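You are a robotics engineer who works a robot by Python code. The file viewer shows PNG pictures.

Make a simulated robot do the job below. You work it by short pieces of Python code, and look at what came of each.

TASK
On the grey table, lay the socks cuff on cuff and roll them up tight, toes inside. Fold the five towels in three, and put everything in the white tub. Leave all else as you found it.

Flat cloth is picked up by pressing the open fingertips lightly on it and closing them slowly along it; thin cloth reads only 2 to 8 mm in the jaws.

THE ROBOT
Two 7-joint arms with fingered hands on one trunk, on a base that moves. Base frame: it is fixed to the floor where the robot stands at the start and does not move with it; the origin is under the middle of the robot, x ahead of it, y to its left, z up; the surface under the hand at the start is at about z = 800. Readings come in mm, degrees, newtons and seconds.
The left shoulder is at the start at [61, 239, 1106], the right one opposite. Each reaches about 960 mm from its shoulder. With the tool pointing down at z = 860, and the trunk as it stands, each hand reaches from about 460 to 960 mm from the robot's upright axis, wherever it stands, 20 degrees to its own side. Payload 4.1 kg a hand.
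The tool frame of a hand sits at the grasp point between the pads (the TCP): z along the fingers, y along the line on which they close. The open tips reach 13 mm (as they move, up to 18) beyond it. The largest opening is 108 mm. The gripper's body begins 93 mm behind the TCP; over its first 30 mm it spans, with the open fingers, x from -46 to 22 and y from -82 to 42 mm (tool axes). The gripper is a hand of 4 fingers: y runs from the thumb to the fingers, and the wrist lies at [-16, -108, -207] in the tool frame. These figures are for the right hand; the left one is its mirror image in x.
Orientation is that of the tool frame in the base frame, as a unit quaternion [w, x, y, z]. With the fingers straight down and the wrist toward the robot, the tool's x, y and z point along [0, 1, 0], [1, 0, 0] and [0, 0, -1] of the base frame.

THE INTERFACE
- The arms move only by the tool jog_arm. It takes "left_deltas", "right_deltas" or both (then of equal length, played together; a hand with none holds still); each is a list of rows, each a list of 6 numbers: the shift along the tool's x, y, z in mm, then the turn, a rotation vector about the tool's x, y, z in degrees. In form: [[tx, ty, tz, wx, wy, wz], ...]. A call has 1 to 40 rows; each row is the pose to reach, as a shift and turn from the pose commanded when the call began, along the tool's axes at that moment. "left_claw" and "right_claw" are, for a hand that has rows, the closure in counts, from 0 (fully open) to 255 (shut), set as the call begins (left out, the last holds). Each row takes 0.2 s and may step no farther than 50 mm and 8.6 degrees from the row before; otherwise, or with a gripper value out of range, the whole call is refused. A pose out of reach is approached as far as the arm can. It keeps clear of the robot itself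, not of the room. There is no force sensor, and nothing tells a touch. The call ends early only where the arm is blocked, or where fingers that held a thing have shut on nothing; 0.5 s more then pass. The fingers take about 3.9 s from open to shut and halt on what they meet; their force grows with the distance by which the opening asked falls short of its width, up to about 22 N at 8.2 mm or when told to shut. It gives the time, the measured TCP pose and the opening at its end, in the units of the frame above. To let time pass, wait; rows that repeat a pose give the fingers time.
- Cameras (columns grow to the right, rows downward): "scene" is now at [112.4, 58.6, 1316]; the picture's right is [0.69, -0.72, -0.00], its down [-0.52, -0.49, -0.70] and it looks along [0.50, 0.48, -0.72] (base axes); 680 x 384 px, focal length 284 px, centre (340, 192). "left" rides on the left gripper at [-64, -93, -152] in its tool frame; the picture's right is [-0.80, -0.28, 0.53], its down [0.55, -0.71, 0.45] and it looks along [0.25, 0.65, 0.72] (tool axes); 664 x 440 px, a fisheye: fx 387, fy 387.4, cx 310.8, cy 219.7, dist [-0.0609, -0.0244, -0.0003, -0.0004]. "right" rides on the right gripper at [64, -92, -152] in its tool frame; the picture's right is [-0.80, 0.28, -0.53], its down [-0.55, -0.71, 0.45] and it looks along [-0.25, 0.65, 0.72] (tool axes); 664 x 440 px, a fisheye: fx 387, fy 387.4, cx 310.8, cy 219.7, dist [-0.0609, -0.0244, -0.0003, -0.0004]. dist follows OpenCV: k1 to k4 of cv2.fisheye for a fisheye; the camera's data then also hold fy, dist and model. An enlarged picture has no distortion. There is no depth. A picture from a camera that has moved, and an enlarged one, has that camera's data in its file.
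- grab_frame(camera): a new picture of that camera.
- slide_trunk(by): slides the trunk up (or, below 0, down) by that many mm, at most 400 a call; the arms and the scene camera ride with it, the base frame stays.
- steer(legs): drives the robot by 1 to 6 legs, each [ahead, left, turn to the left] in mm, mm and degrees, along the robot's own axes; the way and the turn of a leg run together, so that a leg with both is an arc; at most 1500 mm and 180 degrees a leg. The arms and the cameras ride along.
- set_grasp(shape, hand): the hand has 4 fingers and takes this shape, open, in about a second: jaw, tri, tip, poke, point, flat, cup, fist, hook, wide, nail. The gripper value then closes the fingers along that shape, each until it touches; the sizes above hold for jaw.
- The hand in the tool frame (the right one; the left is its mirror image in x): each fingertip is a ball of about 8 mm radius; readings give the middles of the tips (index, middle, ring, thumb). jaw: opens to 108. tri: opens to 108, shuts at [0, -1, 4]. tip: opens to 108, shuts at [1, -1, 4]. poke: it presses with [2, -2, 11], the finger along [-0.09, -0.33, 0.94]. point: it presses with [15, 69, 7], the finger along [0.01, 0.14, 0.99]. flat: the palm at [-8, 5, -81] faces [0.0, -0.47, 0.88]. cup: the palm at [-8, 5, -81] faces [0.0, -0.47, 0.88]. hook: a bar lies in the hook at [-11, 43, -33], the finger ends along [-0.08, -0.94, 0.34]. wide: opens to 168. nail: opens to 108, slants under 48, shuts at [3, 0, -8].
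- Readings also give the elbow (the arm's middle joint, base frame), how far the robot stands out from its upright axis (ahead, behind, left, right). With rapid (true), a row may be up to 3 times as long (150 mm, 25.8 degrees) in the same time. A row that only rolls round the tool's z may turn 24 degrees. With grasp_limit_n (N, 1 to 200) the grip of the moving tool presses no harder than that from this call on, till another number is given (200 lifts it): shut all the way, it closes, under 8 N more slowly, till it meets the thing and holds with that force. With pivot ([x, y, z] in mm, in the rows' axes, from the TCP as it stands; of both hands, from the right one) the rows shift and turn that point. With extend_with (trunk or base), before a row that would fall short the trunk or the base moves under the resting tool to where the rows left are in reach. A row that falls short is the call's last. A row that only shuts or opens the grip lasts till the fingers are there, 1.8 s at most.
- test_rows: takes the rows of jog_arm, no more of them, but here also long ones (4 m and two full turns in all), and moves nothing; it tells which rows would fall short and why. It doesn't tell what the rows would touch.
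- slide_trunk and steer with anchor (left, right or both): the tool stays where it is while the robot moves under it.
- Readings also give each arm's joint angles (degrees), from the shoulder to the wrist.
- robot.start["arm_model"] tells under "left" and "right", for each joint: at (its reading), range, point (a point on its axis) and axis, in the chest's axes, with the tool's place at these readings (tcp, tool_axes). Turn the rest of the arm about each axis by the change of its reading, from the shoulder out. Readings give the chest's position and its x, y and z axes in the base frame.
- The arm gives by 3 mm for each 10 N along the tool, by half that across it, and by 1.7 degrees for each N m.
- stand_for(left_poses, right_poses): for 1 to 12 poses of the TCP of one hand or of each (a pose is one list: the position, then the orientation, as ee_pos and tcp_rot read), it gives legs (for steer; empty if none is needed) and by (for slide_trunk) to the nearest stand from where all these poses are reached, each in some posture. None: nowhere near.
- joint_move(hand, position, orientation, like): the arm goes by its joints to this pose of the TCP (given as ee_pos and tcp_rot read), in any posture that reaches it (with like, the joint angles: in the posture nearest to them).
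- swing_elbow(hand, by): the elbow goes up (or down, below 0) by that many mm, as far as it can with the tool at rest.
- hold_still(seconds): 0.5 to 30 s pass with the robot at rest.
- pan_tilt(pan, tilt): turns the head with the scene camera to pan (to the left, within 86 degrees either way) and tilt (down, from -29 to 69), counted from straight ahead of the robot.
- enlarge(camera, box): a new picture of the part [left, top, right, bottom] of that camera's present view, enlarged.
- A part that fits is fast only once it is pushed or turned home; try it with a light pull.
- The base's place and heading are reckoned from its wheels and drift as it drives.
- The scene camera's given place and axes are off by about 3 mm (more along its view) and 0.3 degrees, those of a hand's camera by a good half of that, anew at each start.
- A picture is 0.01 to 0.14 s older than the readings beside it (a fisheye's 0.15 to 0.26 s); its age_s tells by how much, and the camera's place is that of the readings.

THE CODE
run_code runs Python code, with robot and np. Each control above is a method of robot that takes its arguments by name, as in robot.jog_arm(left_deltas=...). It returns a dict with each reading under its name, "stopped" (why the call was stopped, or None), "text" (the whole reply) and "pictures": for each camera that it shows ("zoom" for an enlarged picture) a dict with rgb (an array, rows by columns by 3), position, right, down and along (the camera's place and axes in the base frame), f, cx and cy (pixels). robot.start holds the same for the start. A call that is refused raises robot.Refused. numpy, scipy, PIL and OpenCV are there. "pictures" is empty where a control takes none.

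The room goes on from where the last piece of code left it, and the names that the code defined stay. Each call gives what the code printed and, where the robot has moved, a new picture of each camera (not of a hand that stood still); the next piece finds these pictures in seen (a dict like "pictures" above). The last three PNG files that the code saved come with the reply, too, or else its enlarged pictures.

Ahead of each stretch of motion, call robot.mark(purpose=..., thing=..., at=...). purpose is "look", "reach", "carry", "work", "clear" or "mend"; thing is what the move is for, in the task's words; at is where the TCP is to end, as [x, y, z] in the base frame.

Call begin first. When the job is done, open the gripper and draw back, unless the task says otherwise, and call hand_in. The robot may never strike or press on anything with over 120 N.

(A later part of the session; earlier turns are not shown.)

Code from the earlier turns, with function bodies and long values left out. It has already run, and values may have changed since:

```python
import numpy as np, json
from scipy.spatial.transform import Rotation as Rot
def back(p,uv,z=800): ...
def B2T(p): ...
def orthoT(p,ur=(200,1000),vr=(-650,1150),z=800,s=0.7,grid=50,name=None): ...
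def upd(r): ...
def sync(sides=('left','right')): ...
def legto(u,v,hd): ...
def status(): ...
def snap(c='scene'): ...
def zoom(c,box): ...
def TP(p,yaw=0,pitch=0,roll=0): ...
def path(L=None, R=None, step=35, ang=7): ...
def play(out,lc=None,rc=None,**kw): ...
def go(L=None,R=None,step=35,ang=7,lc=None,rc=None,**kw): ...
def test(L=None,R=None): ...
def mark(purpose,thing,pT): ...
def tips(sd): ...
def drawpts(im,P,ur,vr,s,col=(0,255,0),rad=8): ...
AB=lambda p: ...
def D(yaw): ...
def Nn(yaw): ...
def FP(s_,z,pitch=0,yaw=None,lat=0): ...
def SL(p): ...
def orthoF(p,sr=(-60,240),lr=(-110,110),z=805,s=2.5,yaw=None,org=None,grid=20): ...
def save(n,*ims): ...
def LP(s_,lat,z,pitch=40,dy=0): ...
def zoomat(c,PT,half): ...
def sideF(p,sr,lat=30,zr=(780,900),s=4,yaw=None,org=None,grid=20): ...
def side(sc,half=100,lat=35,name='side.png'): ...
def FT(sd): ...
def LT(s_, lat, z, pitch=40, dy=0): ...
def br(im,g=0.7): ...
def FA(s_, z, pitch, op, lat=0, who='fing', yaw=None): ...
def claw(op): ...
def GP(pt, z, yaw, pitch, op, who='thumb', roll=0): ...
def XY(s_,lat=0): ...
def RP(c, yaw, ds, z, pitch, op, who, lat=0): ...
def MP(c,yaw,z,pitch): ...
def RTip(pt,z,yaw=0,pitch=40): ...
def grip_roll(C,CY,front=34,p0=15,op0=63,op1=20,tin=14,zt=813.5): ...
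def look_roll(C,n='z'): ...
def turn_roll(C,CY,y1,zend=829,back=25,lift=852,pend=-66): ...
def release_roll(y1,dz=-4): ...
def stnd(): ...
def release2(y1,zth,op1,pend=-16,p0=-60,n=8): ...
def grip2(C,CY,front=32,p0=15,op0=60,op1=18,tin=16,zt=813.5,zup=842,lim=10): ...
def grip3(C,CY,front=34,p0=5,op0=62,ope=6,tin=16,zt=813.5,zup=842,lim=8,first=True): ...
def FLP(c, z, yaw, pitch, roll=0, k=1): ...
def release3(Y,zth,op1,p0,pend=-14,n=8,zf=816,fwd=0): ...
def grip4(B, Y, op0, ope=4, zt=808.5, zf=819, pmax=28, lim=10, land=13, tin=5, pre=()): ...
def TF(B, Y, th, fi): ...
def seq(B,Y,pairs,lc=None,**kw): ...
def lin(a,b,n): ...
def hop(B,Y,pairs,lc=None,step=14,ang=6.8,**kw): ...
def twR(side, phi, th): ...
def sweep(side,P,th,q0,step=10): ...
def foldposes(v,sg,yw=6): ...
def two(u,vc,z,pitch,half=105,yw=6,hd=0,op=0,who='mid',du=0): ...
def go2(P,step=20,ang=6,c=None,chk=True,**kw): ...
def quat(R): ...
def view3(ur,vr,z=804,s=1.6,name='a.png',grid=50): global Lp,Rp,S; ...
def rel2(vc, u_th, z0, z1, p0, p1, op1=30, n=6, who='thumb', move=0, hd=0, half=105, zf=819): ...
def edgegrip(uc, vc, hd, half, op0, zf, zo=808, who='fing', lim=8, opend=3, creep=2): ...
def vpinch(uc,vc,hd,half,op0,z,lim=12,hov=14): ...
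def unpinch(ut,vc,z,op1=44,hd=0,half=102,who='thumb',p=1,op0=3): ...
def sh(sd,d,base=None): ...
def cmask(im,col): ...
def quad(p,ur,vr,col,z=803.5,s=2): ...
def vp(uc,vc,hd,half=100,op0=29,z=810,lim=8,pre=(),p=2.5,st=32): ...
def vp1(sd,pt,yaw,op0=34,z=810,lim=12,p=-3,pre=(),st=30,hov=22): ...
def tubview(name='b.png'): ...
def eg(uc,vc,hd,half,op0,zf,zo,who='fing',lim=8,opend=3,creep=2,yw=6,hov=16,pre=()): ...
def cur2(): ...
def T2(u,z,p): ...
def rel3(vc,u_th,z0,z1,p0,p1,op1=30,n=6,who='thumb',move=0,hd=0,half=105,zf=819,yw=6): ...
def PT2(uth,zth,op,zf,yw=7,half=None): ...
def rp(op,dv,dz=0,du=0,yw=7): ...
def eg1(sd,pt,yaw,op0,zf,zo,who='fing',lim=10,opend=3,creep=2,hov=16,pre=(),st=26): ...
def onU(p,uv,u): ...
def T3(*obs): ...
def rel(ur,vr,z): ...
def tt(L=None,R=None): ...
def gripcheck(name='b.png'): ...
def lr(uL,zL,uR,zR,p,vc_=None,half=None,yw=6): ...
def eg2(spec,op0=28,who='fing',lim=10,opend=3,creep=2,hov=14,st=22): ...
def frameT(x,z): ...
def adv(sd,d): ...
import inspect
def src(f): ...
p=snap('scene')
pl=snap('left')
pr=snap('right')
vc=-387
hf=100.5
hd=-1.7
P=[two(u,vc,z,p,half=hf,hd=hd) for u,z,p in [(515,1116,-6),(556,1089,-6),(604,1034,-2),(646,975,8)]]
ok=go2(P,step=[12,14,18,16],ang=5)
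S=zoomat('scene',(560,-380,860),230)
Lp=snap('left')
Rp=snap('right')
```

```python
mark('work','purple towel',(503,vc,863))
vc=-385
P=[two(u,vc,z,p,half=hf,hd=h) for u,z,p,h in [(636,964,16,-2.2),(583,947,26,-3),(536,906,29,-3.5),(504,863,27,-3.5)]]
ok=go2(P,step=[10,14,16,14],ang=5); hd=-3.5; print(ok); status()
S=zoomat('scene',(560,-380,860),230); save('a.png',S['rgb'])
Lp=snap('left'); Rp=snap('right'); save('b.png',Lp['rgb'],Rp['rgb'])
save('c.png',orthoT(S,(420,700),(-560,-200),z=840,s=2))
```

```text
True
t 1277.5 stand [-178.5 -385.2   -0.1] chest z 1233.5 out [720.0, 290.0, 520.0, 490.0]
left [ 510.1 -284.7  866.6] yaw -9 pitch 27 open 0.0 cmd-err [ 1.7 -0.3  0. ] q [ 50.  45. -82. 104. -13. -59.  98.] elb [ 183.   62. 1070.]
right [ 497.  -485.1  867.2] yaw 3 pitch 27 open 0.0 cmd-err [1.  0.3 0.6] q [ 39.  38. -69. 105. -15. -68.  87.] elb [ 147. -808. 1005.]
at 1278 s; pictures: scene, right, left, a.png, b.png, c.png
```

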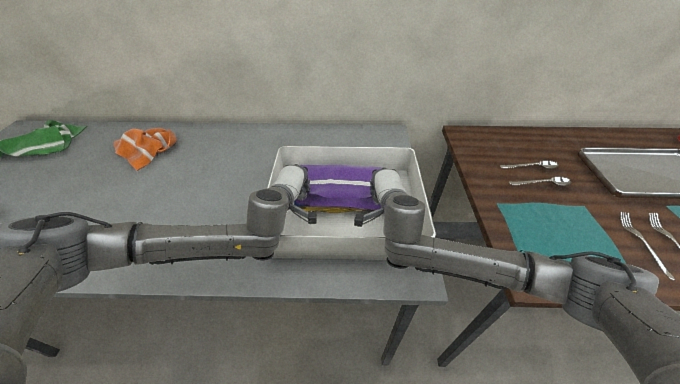

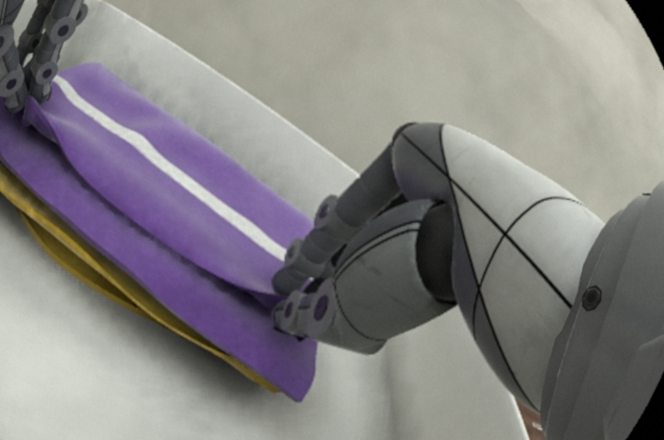

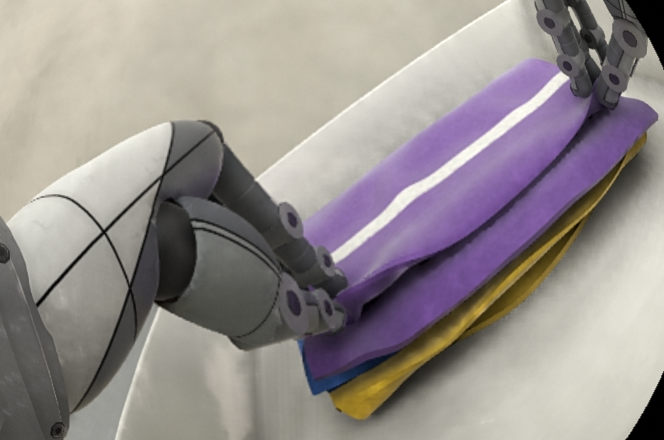

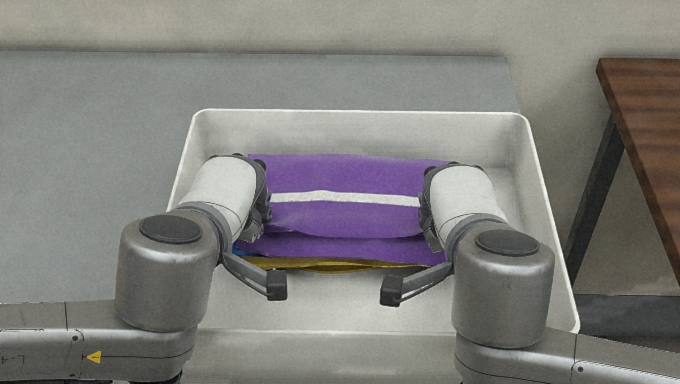

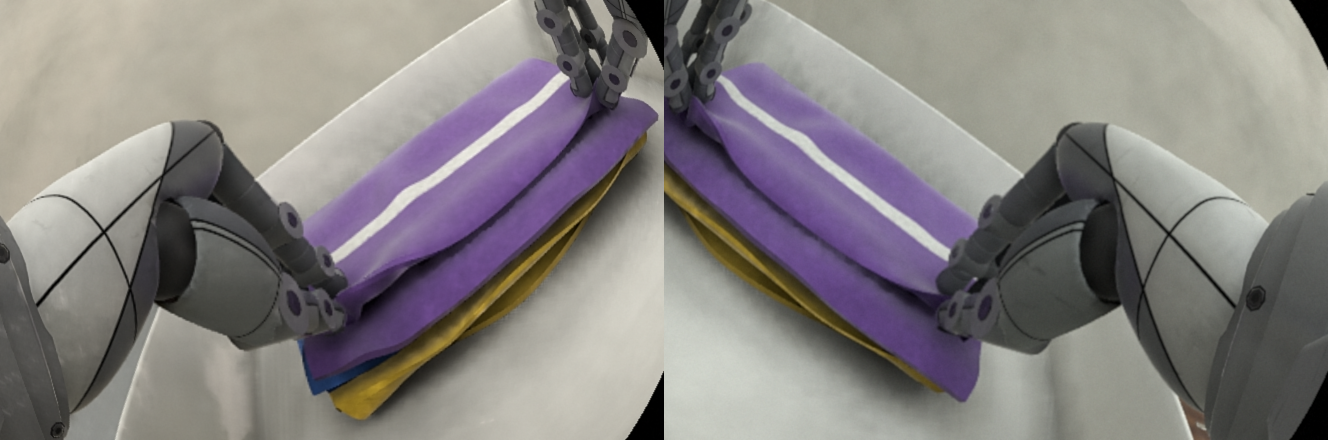

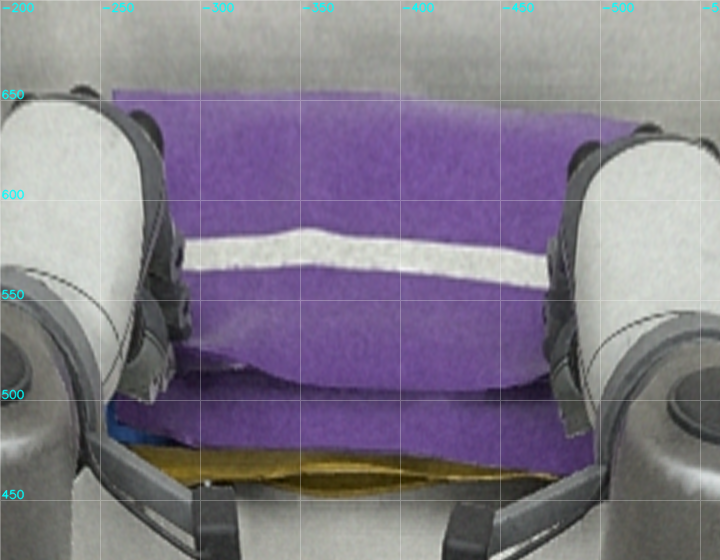

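```python
ok=go2([two(493,vc,858,27,half=hf,hd=hd)],step=6)
mark('clear','purple towel',(465,vc,945))
ok=ok and rel3(vc,499,861,848,27,0,op1=22,n=6,who='fing',move=-7,half=hf-1,zf=846,hd=hd); print(ok); status()
ok=ok and go2([two(476,vc,876,0,half=hf-1,hd=hd),two(456,vc,945,0,half=hf-1,hd=hd)],step=[8,20]); status()
S=zoomat('scene',(560,-380,860),230); save('a.png',S['rgb'])
Lp=snap('left'); Rp=snap('right'); save('b.png',Lp['rgb'],Rp['rgb'])
save('c.png',orthoT(S,(420,700),(-560,-200),z=842,s=2))
```

```text
True
t 1280.4 stand [-178.5 -385.2   -0.1] chest z 1234.6 out [720.0, 290.0, 510.0, 480.0]
left [ 480.8 -282.9  853.2] yaw -9 pitch 0 open 23.8 cmd-err [ 1.4 -0.7  0.8] q [ 62.  46. -85. 107.  29. -62.  84.] elb [ 224.   48. 1138.]
right [ 468.6 -484.3  853.5] yaw 3 pitch 0 open 22.6 cmd-err [1.6 0.4 1.1] q [ 47.  38. -66. 108.  22. -78.  75.] elb [ 186. -800. 1045.]
t 1282.8 stand [-178.6 -385.3   -0.1] chest z 1234.2 out [700.0, 290.0, 520.0, 500.0]
left [ 463.5 -285.4  949.1] yaw -9 pitch 0 open 21.4 cmd-err [1.4 0.3 0.1] q [ 70.  51. -82. 118.  38. -70.  84.] elb [ 229.   63. 1196.]
right [ 451.6 -484.2  949.4] yaw 3 pitch 0 open 22.5 cmd-err [1.7 0.1 0.4] q [ 53.  42. -60. 119.  31. -89.  76.] elb [ 204. -811. 1087.]
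at 1283 s; pictures: scene, right, left, a.png, b.png, c.png
```

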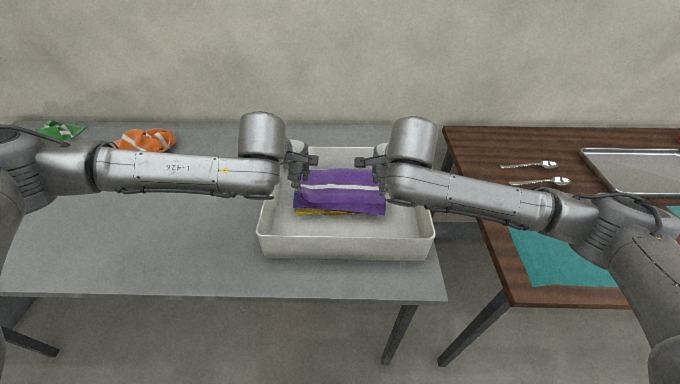

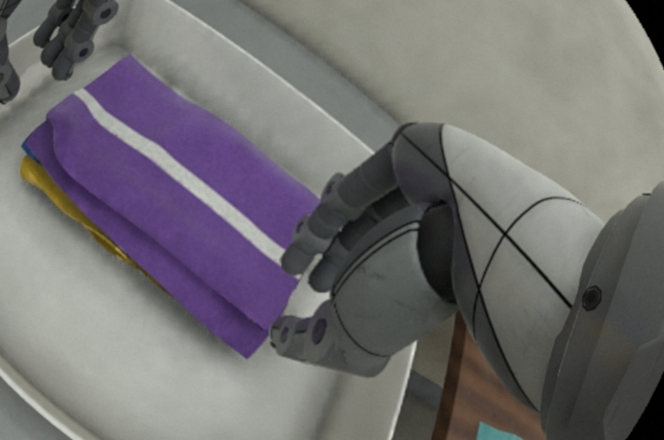

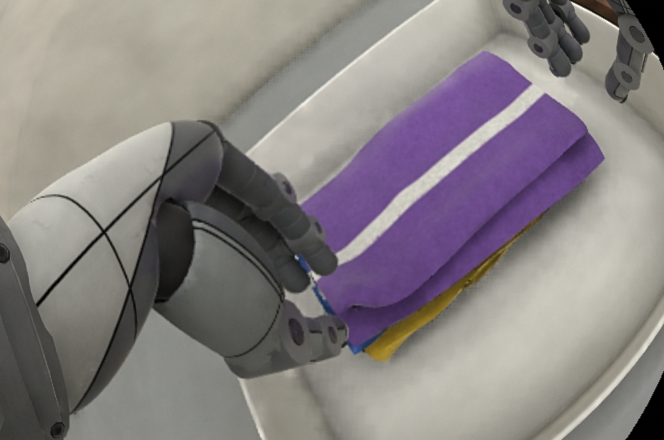

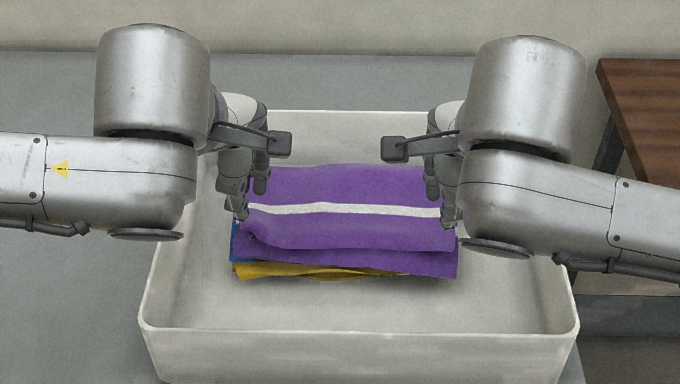

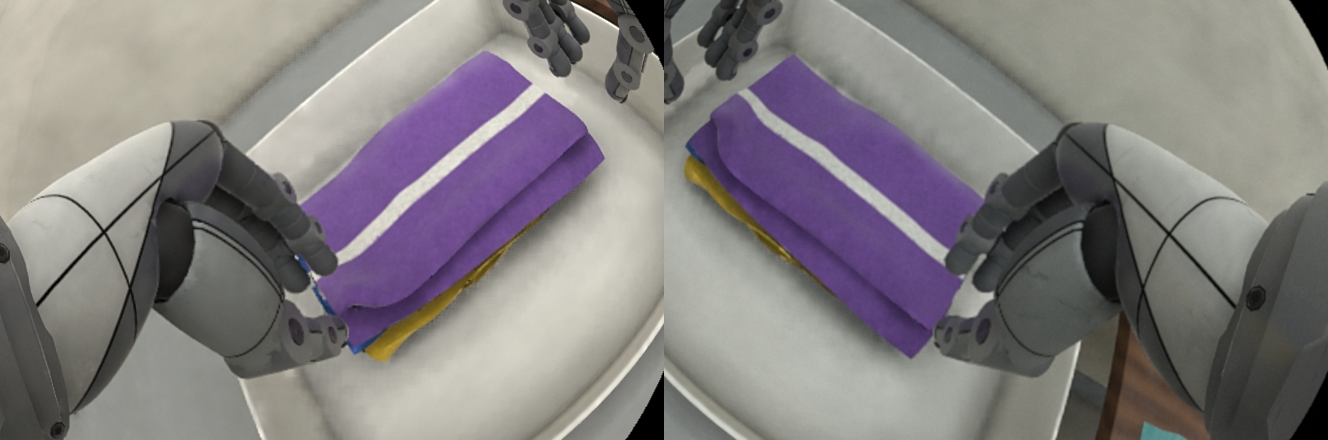

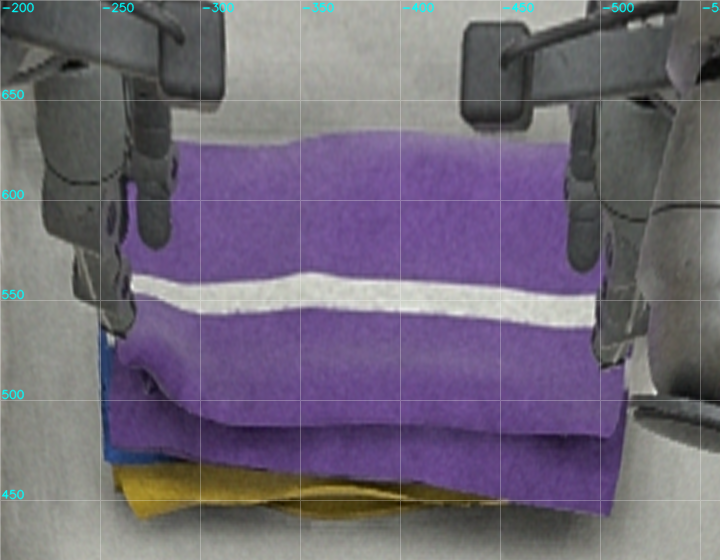

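```python
zl=zoom('left',[290,30,630,370]); zr=zoom('right',[0,30,340,370])
save('a.png',br(zl['rgb'],0.7)); save('b.png',br(zr['rgb'],0.7)); print(zl['rgb'].shape)
S=zoomat('scene',(540,-380,840),165); save('c.png',br(S['rgb'],0.7))
```

```text
(664, 664, 3)
at 1283 s; pictures: a.png, b.png, c.png
```

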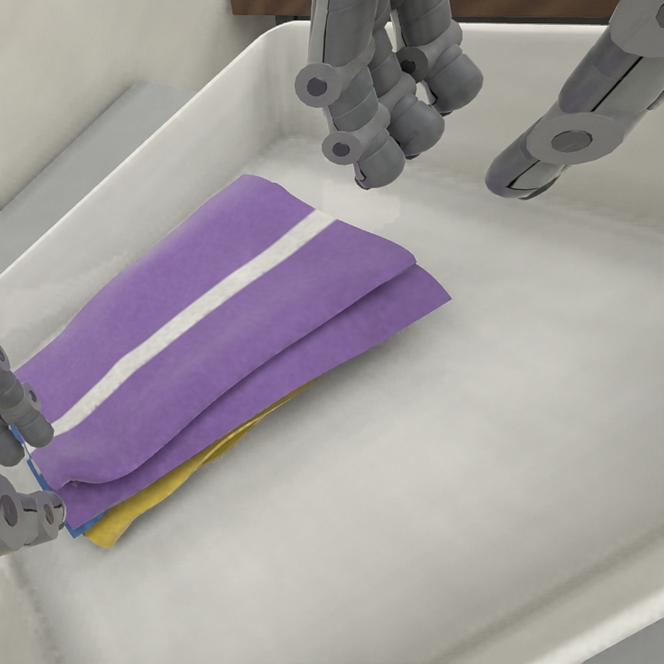

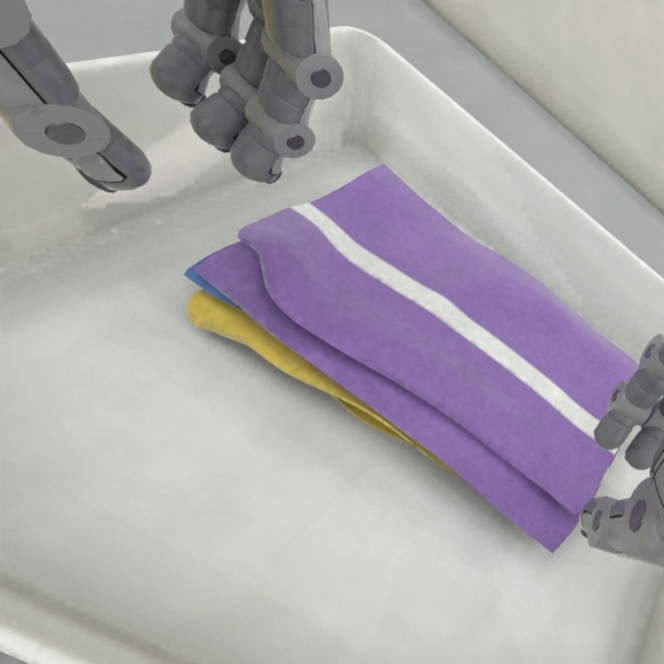

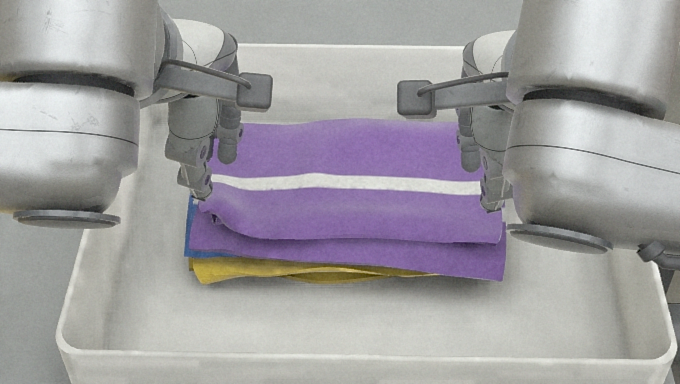

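```python
print('bottom R',T3((zl,(451,298)),(zr,(552,552)),(S,(503,281))))
print('hair R',T3((zl,(416,262)),(zr,(576,514)),(S,(499,243))))
print('bottom L',T3((zl,(73,529)),(zr,(195,271)),(S,(191,249))))
print('hair L',T3((zl,(55,490)),(zr,(238,232)),(S,(198,206))))
print('yellow L',T3((zl,(108,547)),(zr,(190,322)),(S,(202,283))))
for q,uv,z in[(zl,(246,175),842),(zr,(385,165),842)]: print('far',B2T(back(q,uv,z)))
for uv in [(260,238),(350,240),(440,243)]: print('hair',B2T(back(S,uv,842)))
for uv in [(260,257),(350,265),(440,274)]: print('bottom',B2T(back(S,uv,832)))
for uv in [(260,124),(350,119),(440,123)]: print('far',B2T(back(S,uv,844)))
```

```text
bottom R (array([ 448.4, -507.1,  835.6]), array([1.3, 1.5, 1.2]))
hair R (array([ 466.5, -503. ,  859.9]), array([0.9, 1.4, 0.7]))
bottom L (array([ 479.3, -256.2,  838.1]), array([0.8, 0.7, 0.5]))
hair L (array([ 496.8, -265.8,  867.1]), array([1.9, 1.6, 3.3]))
yellow L (array([ 464.2, -264. ,  813.2]), array([0.7, 0.7, 0.3]))
far [ 619.5 -535.   842. ]
far [ 631.1 -253.3  842. ]
hair [ 487.9 -312.4  842. ]
hair [ 485.2 -385.8  842. ]
hair [ 481.5 -458.8  842. ]
bottom [ 476.1 -312.4  832. ]
bottom [ 467.1 -385.7  832. ]
bottom [ 457.3 -457.8  832. ]
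far [ 624.7 -304.6  844. ]
far [ 631.  -386.6  844. ]
far [ 624.9 -468.4  844. ]
at 1283 s; pictures: none, as the robot has not moved
```

```python
mark('clear','purple towel',(440,-385,1040))
go(L=[TP((450,-200,1040),-10,0)],R=[TP((420,-600,1040),10,0)],step=35,lc=claw(30),rc=claw(30))
mark('reach','orange towel',(555,516,1040))
upd(robot.steer(legs=[legto(-150,-250,0)[:2]+[0],[75,580,0]] if False else [legto(-76,331,0)])); sync(); status()
S=zoomat('scene',(780,380,810),220); save('a.png',br(S['rgb'],0.8))
save('b.png',orthoT(S,(600,970),(200,600),z=806,s=2))
```

```text
t 1289.0 stand [-71.5 331.1  -0.3] chest z 1233.3 out [690.0, 290.0, 590.0, 610.0]
left [ 554.   512.3 1040.7] yaw -10 pitch 0 open 28.5 cmd-err [0. 0. 0.] q [ 74.  68. -76. 127.  51. -67.  76.] elb [ 280.  848. 1268.]
right [ 522.6  112.7 1039.9] yaw 9 pitch 0 open 29.2 cmd-err [0. 0. 0.] q [ 51.  64. -47. 132.  49. -82.  64.] elb [ 240. -205. 1166.]
at 1289 s; pictures: scene, right, left, a.png, b.png
```

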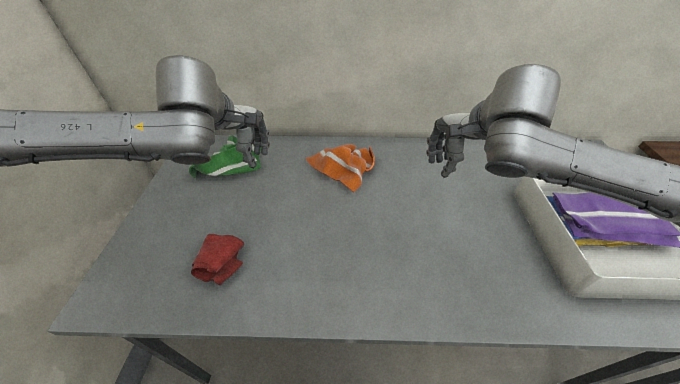

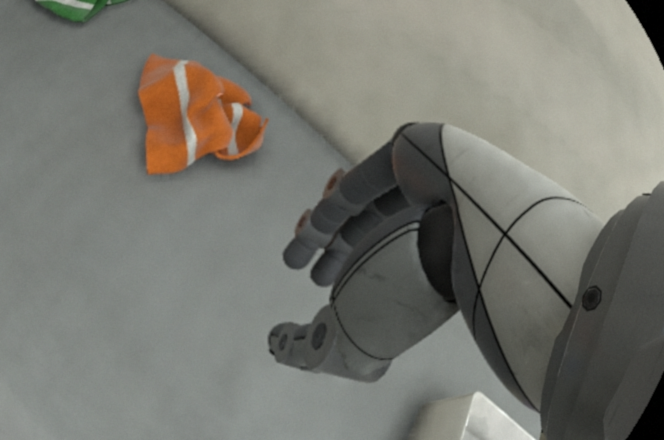

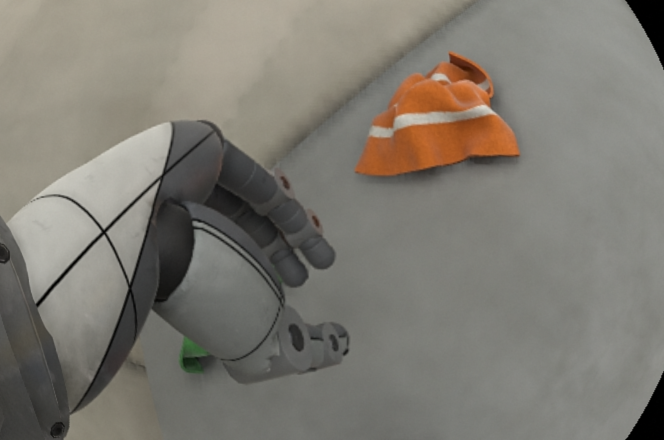

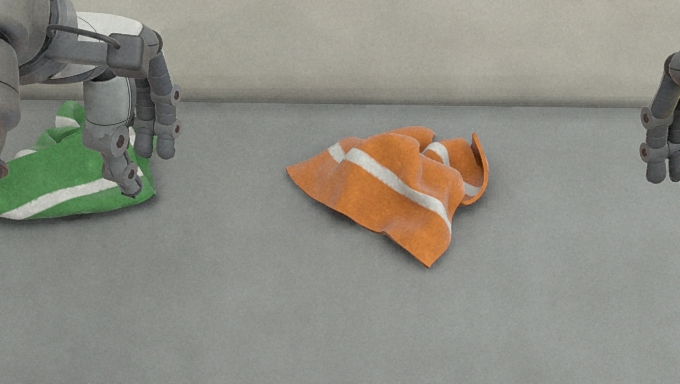

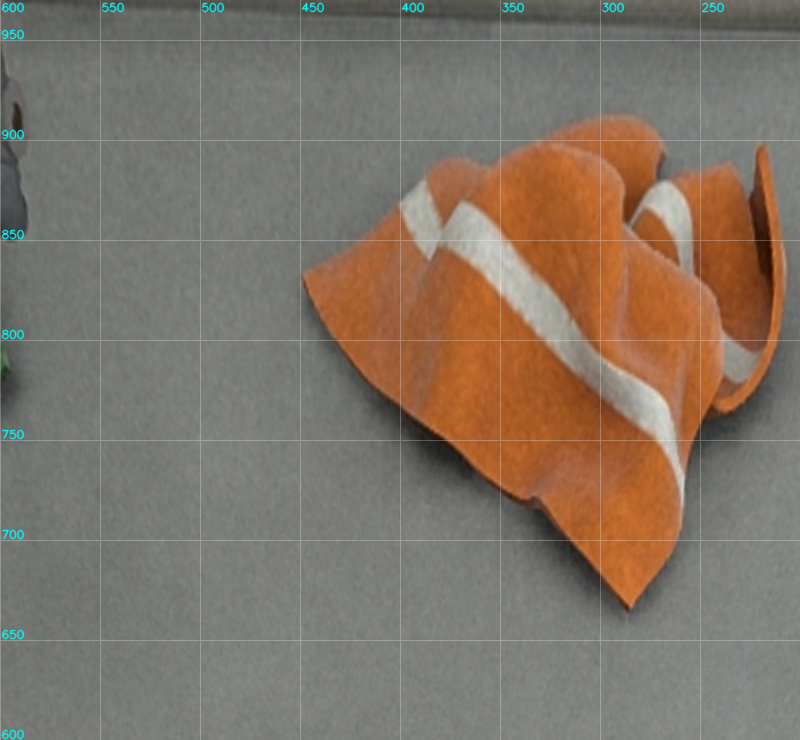

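```python
zl=zoom('left',[335,20,545,230]); zr=zoom('right',[110,20,300,210]); S=zoomat('scene',(770,340,810),130)
save('a.png',br(zl['rgb'],0.7)); save('b.png',br(zr['rgb'],0.7)); save('c.png',br(S['rgb'],0.7))
```

```text
at 1289 s; pictures: a.png, b.png, c.png
```

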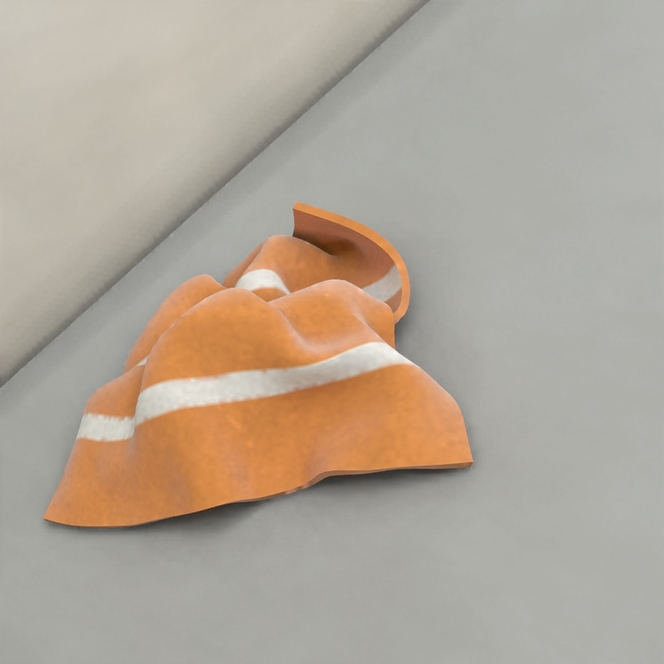

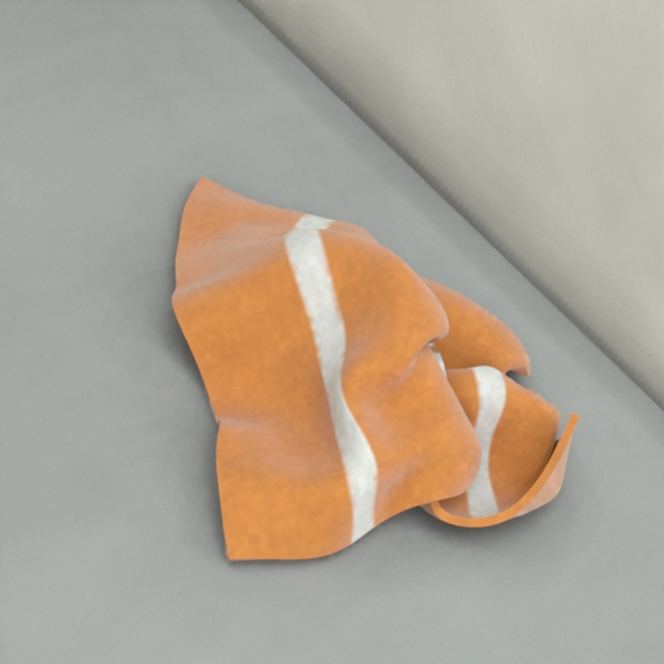

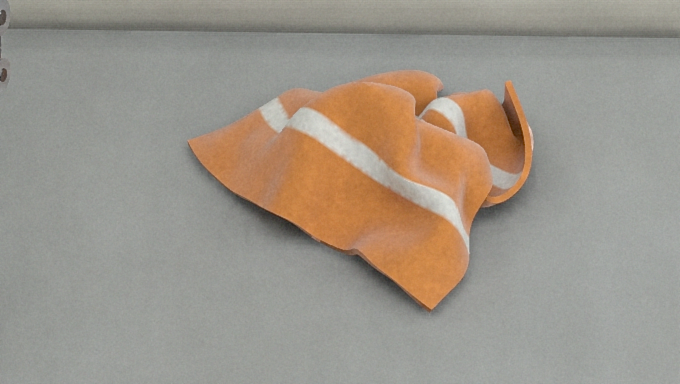

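```python
print('A',T3((zl,(472,461)),(zr,(227,558)),(S,(431,308))))
print('B',T3((zl,(44,518)),(zr,(203,178)),(S,(187,140))))
print('notch',T3((zl,(326,473)),(zr,(219,421)),(S,(355,250))))
print('stripeA near',T3((zl,(413,366)),(zr,(351,543)),(S,(467,255))))
print('stripeB near',T3((zl,(77,438)),(zr,(303,215)),(S,(258,109))))
print('stripe mid near',T3((zl,(135,424)),(zr,(286,240)),(S,(287,126))))
za=zoomat('left',(700,310,810),60); zb=zoomat('scene',(700,310,810),55); save('a.png',br(za['rgb'],0.6)); save('b.png',br(zb['rgb'],0.6))
```

```text
A (array([666. , 283.7, 807. ]), array([0.6, 0.9, 1.2]))
B (array([831.1, 446.8, 805.9]), array([1.4, 1.3, 2.3]))
notch (array([708.7, 330. , 817.3]), array([1. , 0.9, 1.7]))
stripeA near (array([722.5, 257.4, 803.4]), array([8.9, 4.8, 4.2]))
stripeB near (array([845. , 398. , 822.4]), array([1.9, 2.3, 1. ]))
stripe mid near (array([797.3, 375.4, 845.2]), array([1.5, 2.1, 1.1]))
at 1289 s; pictures: a.png, b.png
```

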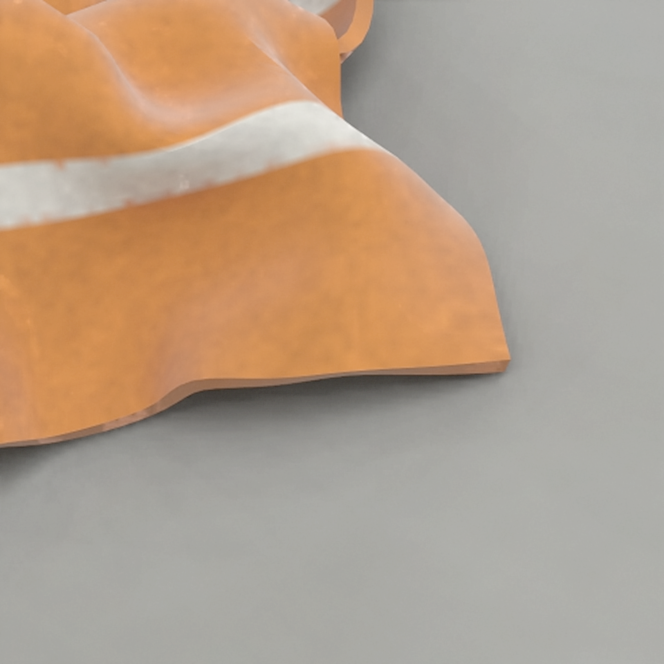

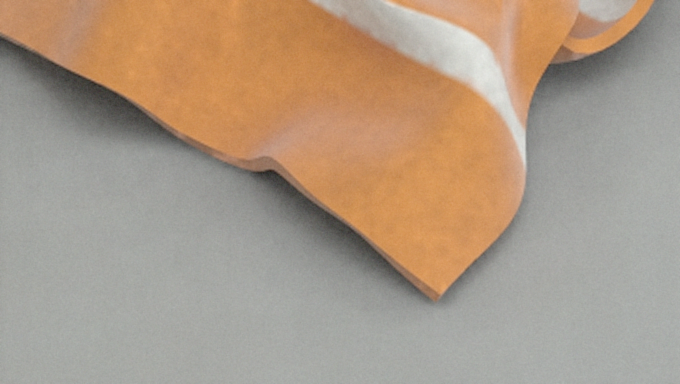

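```python
sL=((823,411.5),-55,810.5,807.3,807.3); sR=((701.5,282.5),-42,810.5,807.3,807.3)
PL=GP(sL[0],810.5,sL[1],6,30,'fing'); PR=GP(sR[0],810.5,sR[1],6,30,'fing')
print(tt([PL],[PR]))
def pq(P):
    q=Rot.from_matrix(P[1]).as_quat(); return [float(x) for x in P[0]]+[float(q[3]),float(q[0]),float(q[1]),float(q[2])]
r=robot.stand_for(left_poses=[pq(PL),pq(sh('left',(0,0,60),PL))],right_poses=[pq(PR),pq(sh('right',(0,0,60),PR))]); print(r['text'])
print(robot.start['text'][:1500])
```

```text
left hand would fall short: row 1 (row 1: the arm is stretched; short by 37.0 mm and 5.0 degrees; the last pose is in reach with the trunk moved by -250.0 mm; with extend_with the robot looks for a place from which the rows are in
legs: [[225.0, 0.0, 0.0]]
by: 0.0
t: 0.0
left_ee_pos: [412.2, 534.2, 962.8]
left_tcp_rot: [-0.001, 0.707, 0.707, -0.001]
left_opening: 107.5
left_shape: jaw
left_fingertips: [[-9.1, 61.4, 4.5], [9.9, 62.0, 3.8], [27.8, 61.9, 0.5], [6.9, -60.9, 1.9]]
left_joint angles: [-23.6, 71.9, 43.3, 134.9, 75.6, -81.7, 26.4]
left_elbow: [1.0, 607.0, 1015.0]
right_ee_pos: [560.9, 36.5, 947.8]
right_tcp_rot: [0.0, 0.706, 0.708, 0.0]
right_opening: 107.8
right_shape: jaw
right_fingertips: [[9.6, 61.2, 4.0], [-9.5, 62.0, 3.9], [-27.9, 61.4, 0.7], [-7.8, -61.0, 2.6]]
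right_joint angles: [92.3, 35.6, -69.9, 105.4, -118.7, 91.0, -92.3]
right_elbow: [464.0, -314.0, 1178.0]
trunk travel left (down, up): [-611.0, 329.0]
robot x, y, heading: [1.9, -0.2, 0.3]
stands out: [640.0, 290.0, 680.0, 370.0]
chest position: [3.3, 2.2, 1103.8]
chest axes: [[1.0, 0.0, -0.003], [0.0, 1.0, -0.002], [0.003, 0.002, 1.0]]
head pan, tilt: [43.8, 45.5]
at 1289 s; pictures: scene
```

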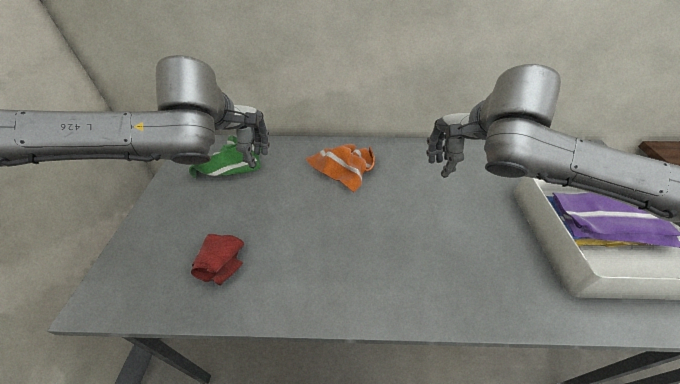

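```python
mark('reach','orange towel',(760,350,900))
upd(robot.steer(legs=[legto(-62,398,-15)])); sync(); status()
HL=GP(np.array(sL[0])-12*D(-55),890,-52,6,30,'fing'); HR=GP(np.array(sR[0])-12*D(-42),890,-42,6,30,'fing')
print(tt([HL,PL],[HR,PR]))
```

```text
t 1290.4 stand [-66.4 397.5 -14.8] chest z 1233.3 out [690.0, 290.0, 590.0, 610.0]
left [ 588.4  415.4 1040.5] yaw -25 pitch 0 open 28.5 cmd-err [0. 0. 0.] q [ 74.  68. -76. 127.  51. -67.  76.] elb [ 406.  809. 1268.]
right [ 458.    36.6 1039.8] yaw -5 pitch 0 open 29.2 cmd-err [0. 0. 0.] q [ 51.  64. -47. 132.  49. -82.  64.] elb [ 105. -200. 1166.]
every row is in reach
at 1290 s; pictures: scene, right, left
```

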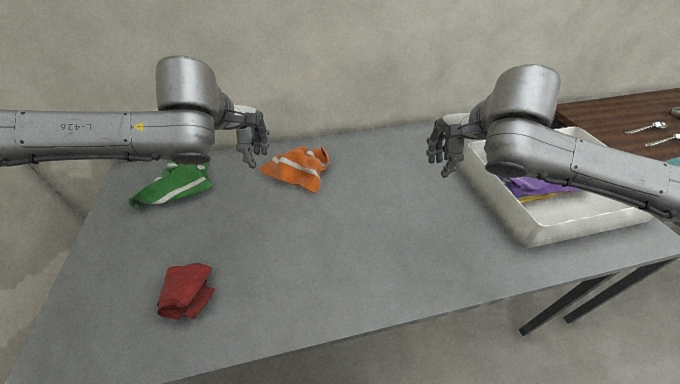

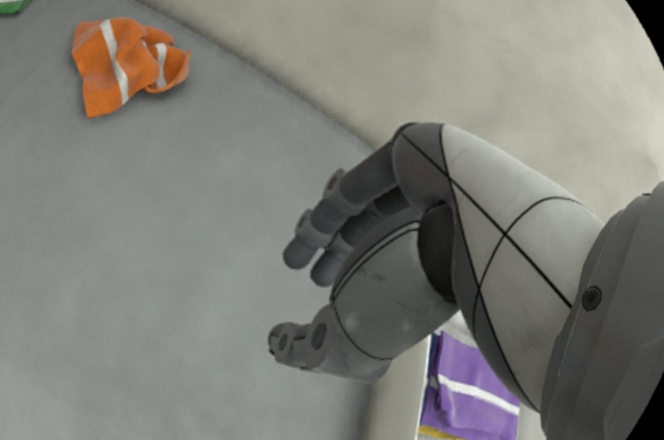

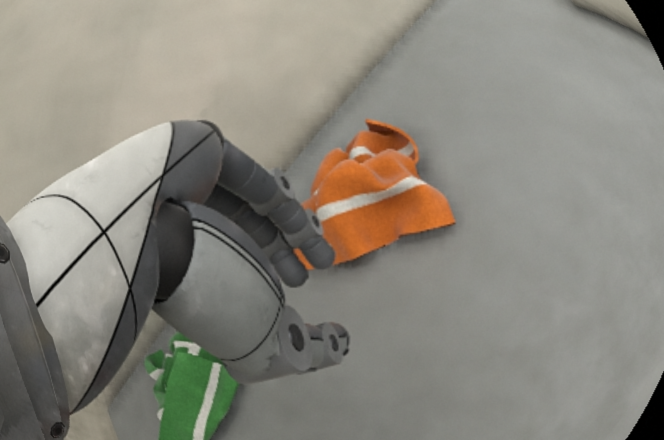

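```python
go(L=[HL],R=[HR],step=32,ang=6); status()
zl=zoom('left',[250,120,570,440]); zr=zoom('right',[94,120,414,440]); S=zoomat('scene',(770,340,810),130)
save('a.png',br(zl['rgb'],0.7),br(zr['rgb'],0.7))
Lp=snap('left'); Rp=snap('right')
save('b.png',orthoT(Lp,(640,880),(240,480),z=806,s=2.5,grid=20),orthoT(Rp,(640,880),(240,480),z=806,s=2.5,grid=20))
```

```text
t 1294.1 stand [-66.5 397.6 -14.8] chest z 1233.1 out [900.0, 290.0, 520.0, 310.0]
left [802.8 441.2 890.7] yaw -52 pitch 6 open 28.5 cmd-err [ 1.1  1.5 -1.3] q [ 69.  49. -79.  68.  95. -31. -10.] elb [ 445.  717. 1190.]
right [676.5 306.9 891.5] yaw -42 pitch 6 open 29.4 cmd-err [ 1.3  0.8 -0.5] q [ 69.   1. -70.  60.  22. -91.  99.] elb [ 314.  151. 1092.]
at 1294 s; pictures: scene, right, left, a.png, b.png
```

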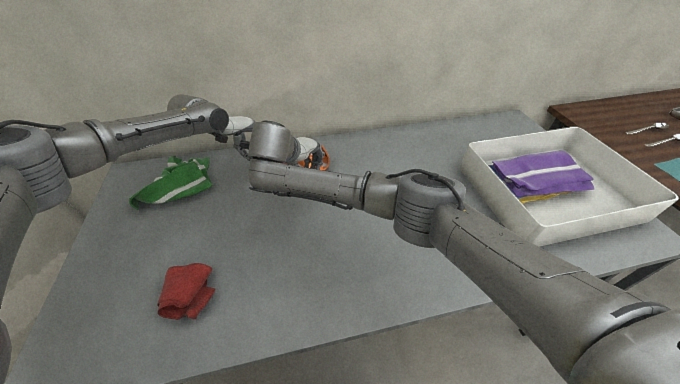

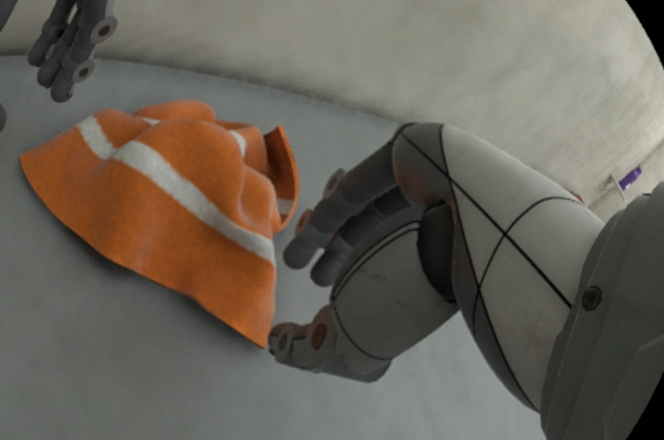

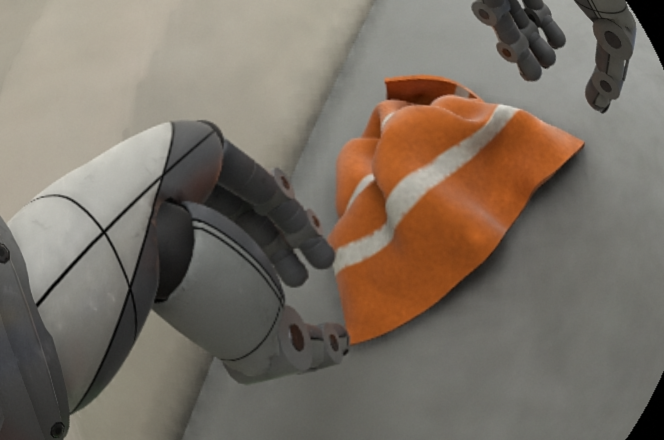

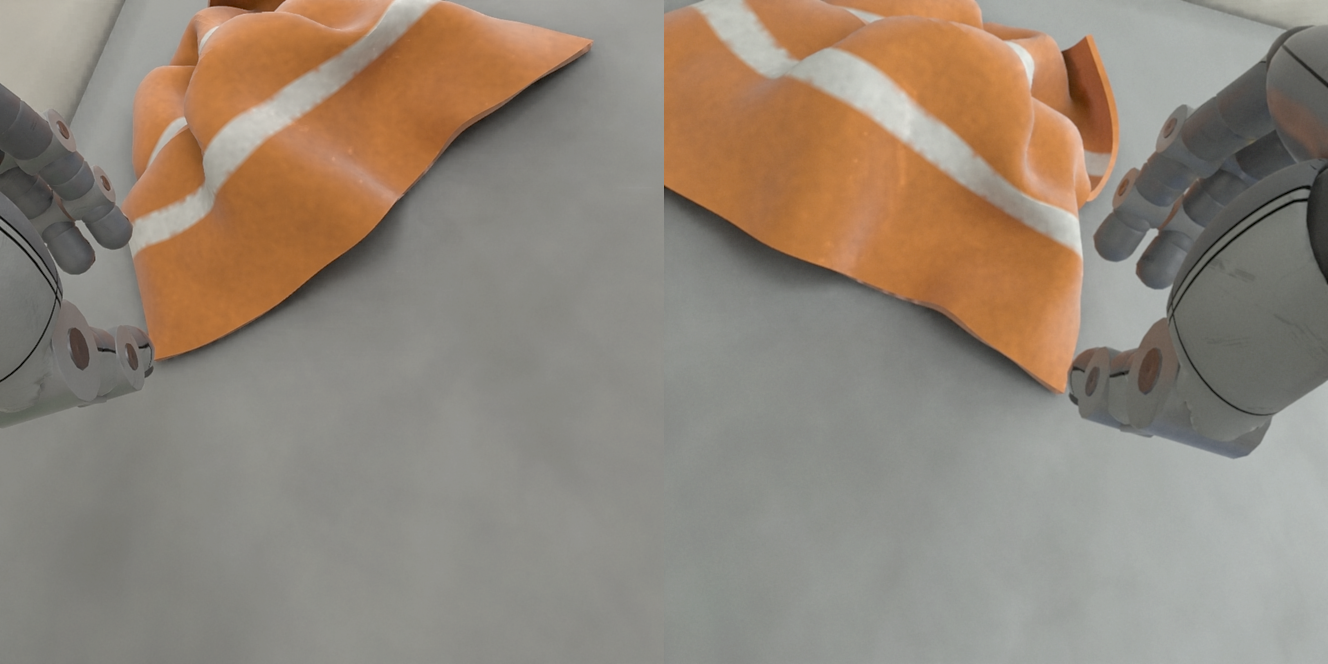

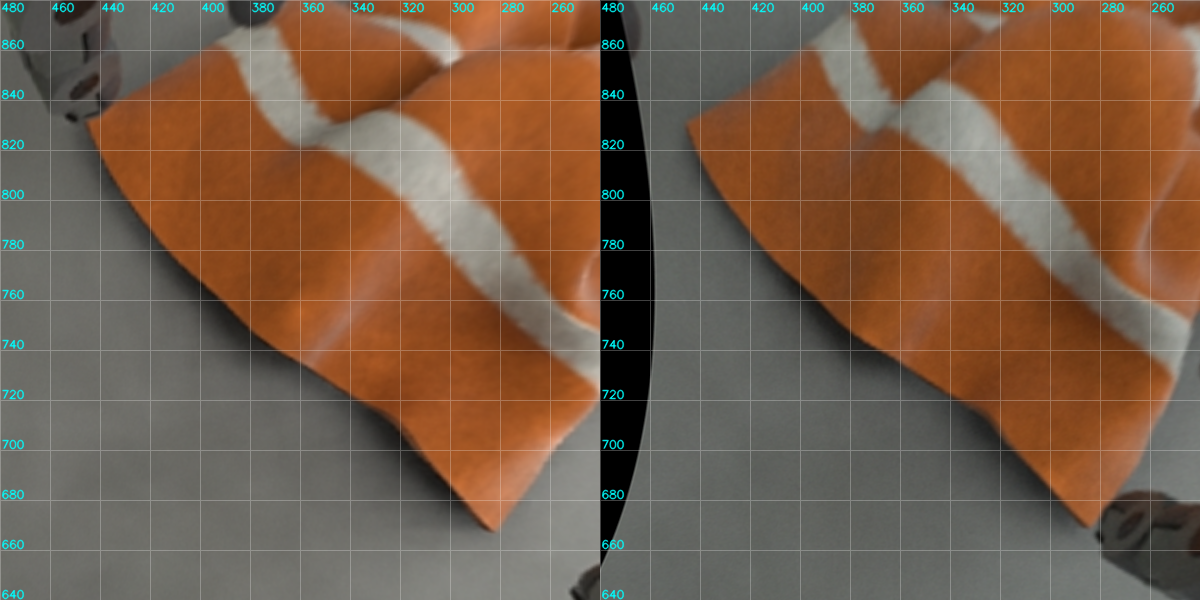

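```python
mark('reach','orange towel',(750,360,811))
ok=eg2([((823,410),-56,810.5,807.3,807.3),((701.5,283.5),-43,810.5,807.3,807.3)],op0=30,lim=12,hov=24,st=18); print(ok); status()
gripcheck('a.png')
Lp=snap('left'); Rp=snap('right'); save('b.png',Lp['rgb'],Rp['rgb'])
```

```text
down 30.1 29.8 [[817.  405.5 814.2]
 [832.8 417.7 815. ]
 [800.4 450.1 810.7]] [[708.4 292.6 813.9]
 [697.3 277.2 813.6]
 [668.2 315.5 810.2]]
shut [[821.7 402.4 815.6]
 [827.7 423.2 812.2]
 [812.9 427.5 810.4]] [[702.2 298.2 812.9]
 [689.8 285.2 812.3]
 [689.2 300.  810.7]]
True
t 1298.3 stand [-66.4 397.6 -14.8] chest z 1234.3 out [900.0, 290.0, 450.0, 320.0]
left [817.5 422.3 815.9] yaw -56 pitch 11 open 2.9 cmd-err [1.8 1.5 3. ] q [ 62.  37. -66.  47. 107. -33. -40.] elb [ 441.  657. 1121.]
right [694.2 293.8 816.4] yaw -43 pitch 11 open 0.0 cmd-err [2.2 1.4 3.5] q [  76.   -2. -100.   48.   40.  -74.  115.] elb [ 322.  178. 1116.]
left thumb-index 27.2 thumb-middle 15.6
right thumb-index 13.3 thumb-middle 14.9
at 1299 s; pictures: scene, right, left, a.png, b.png
```

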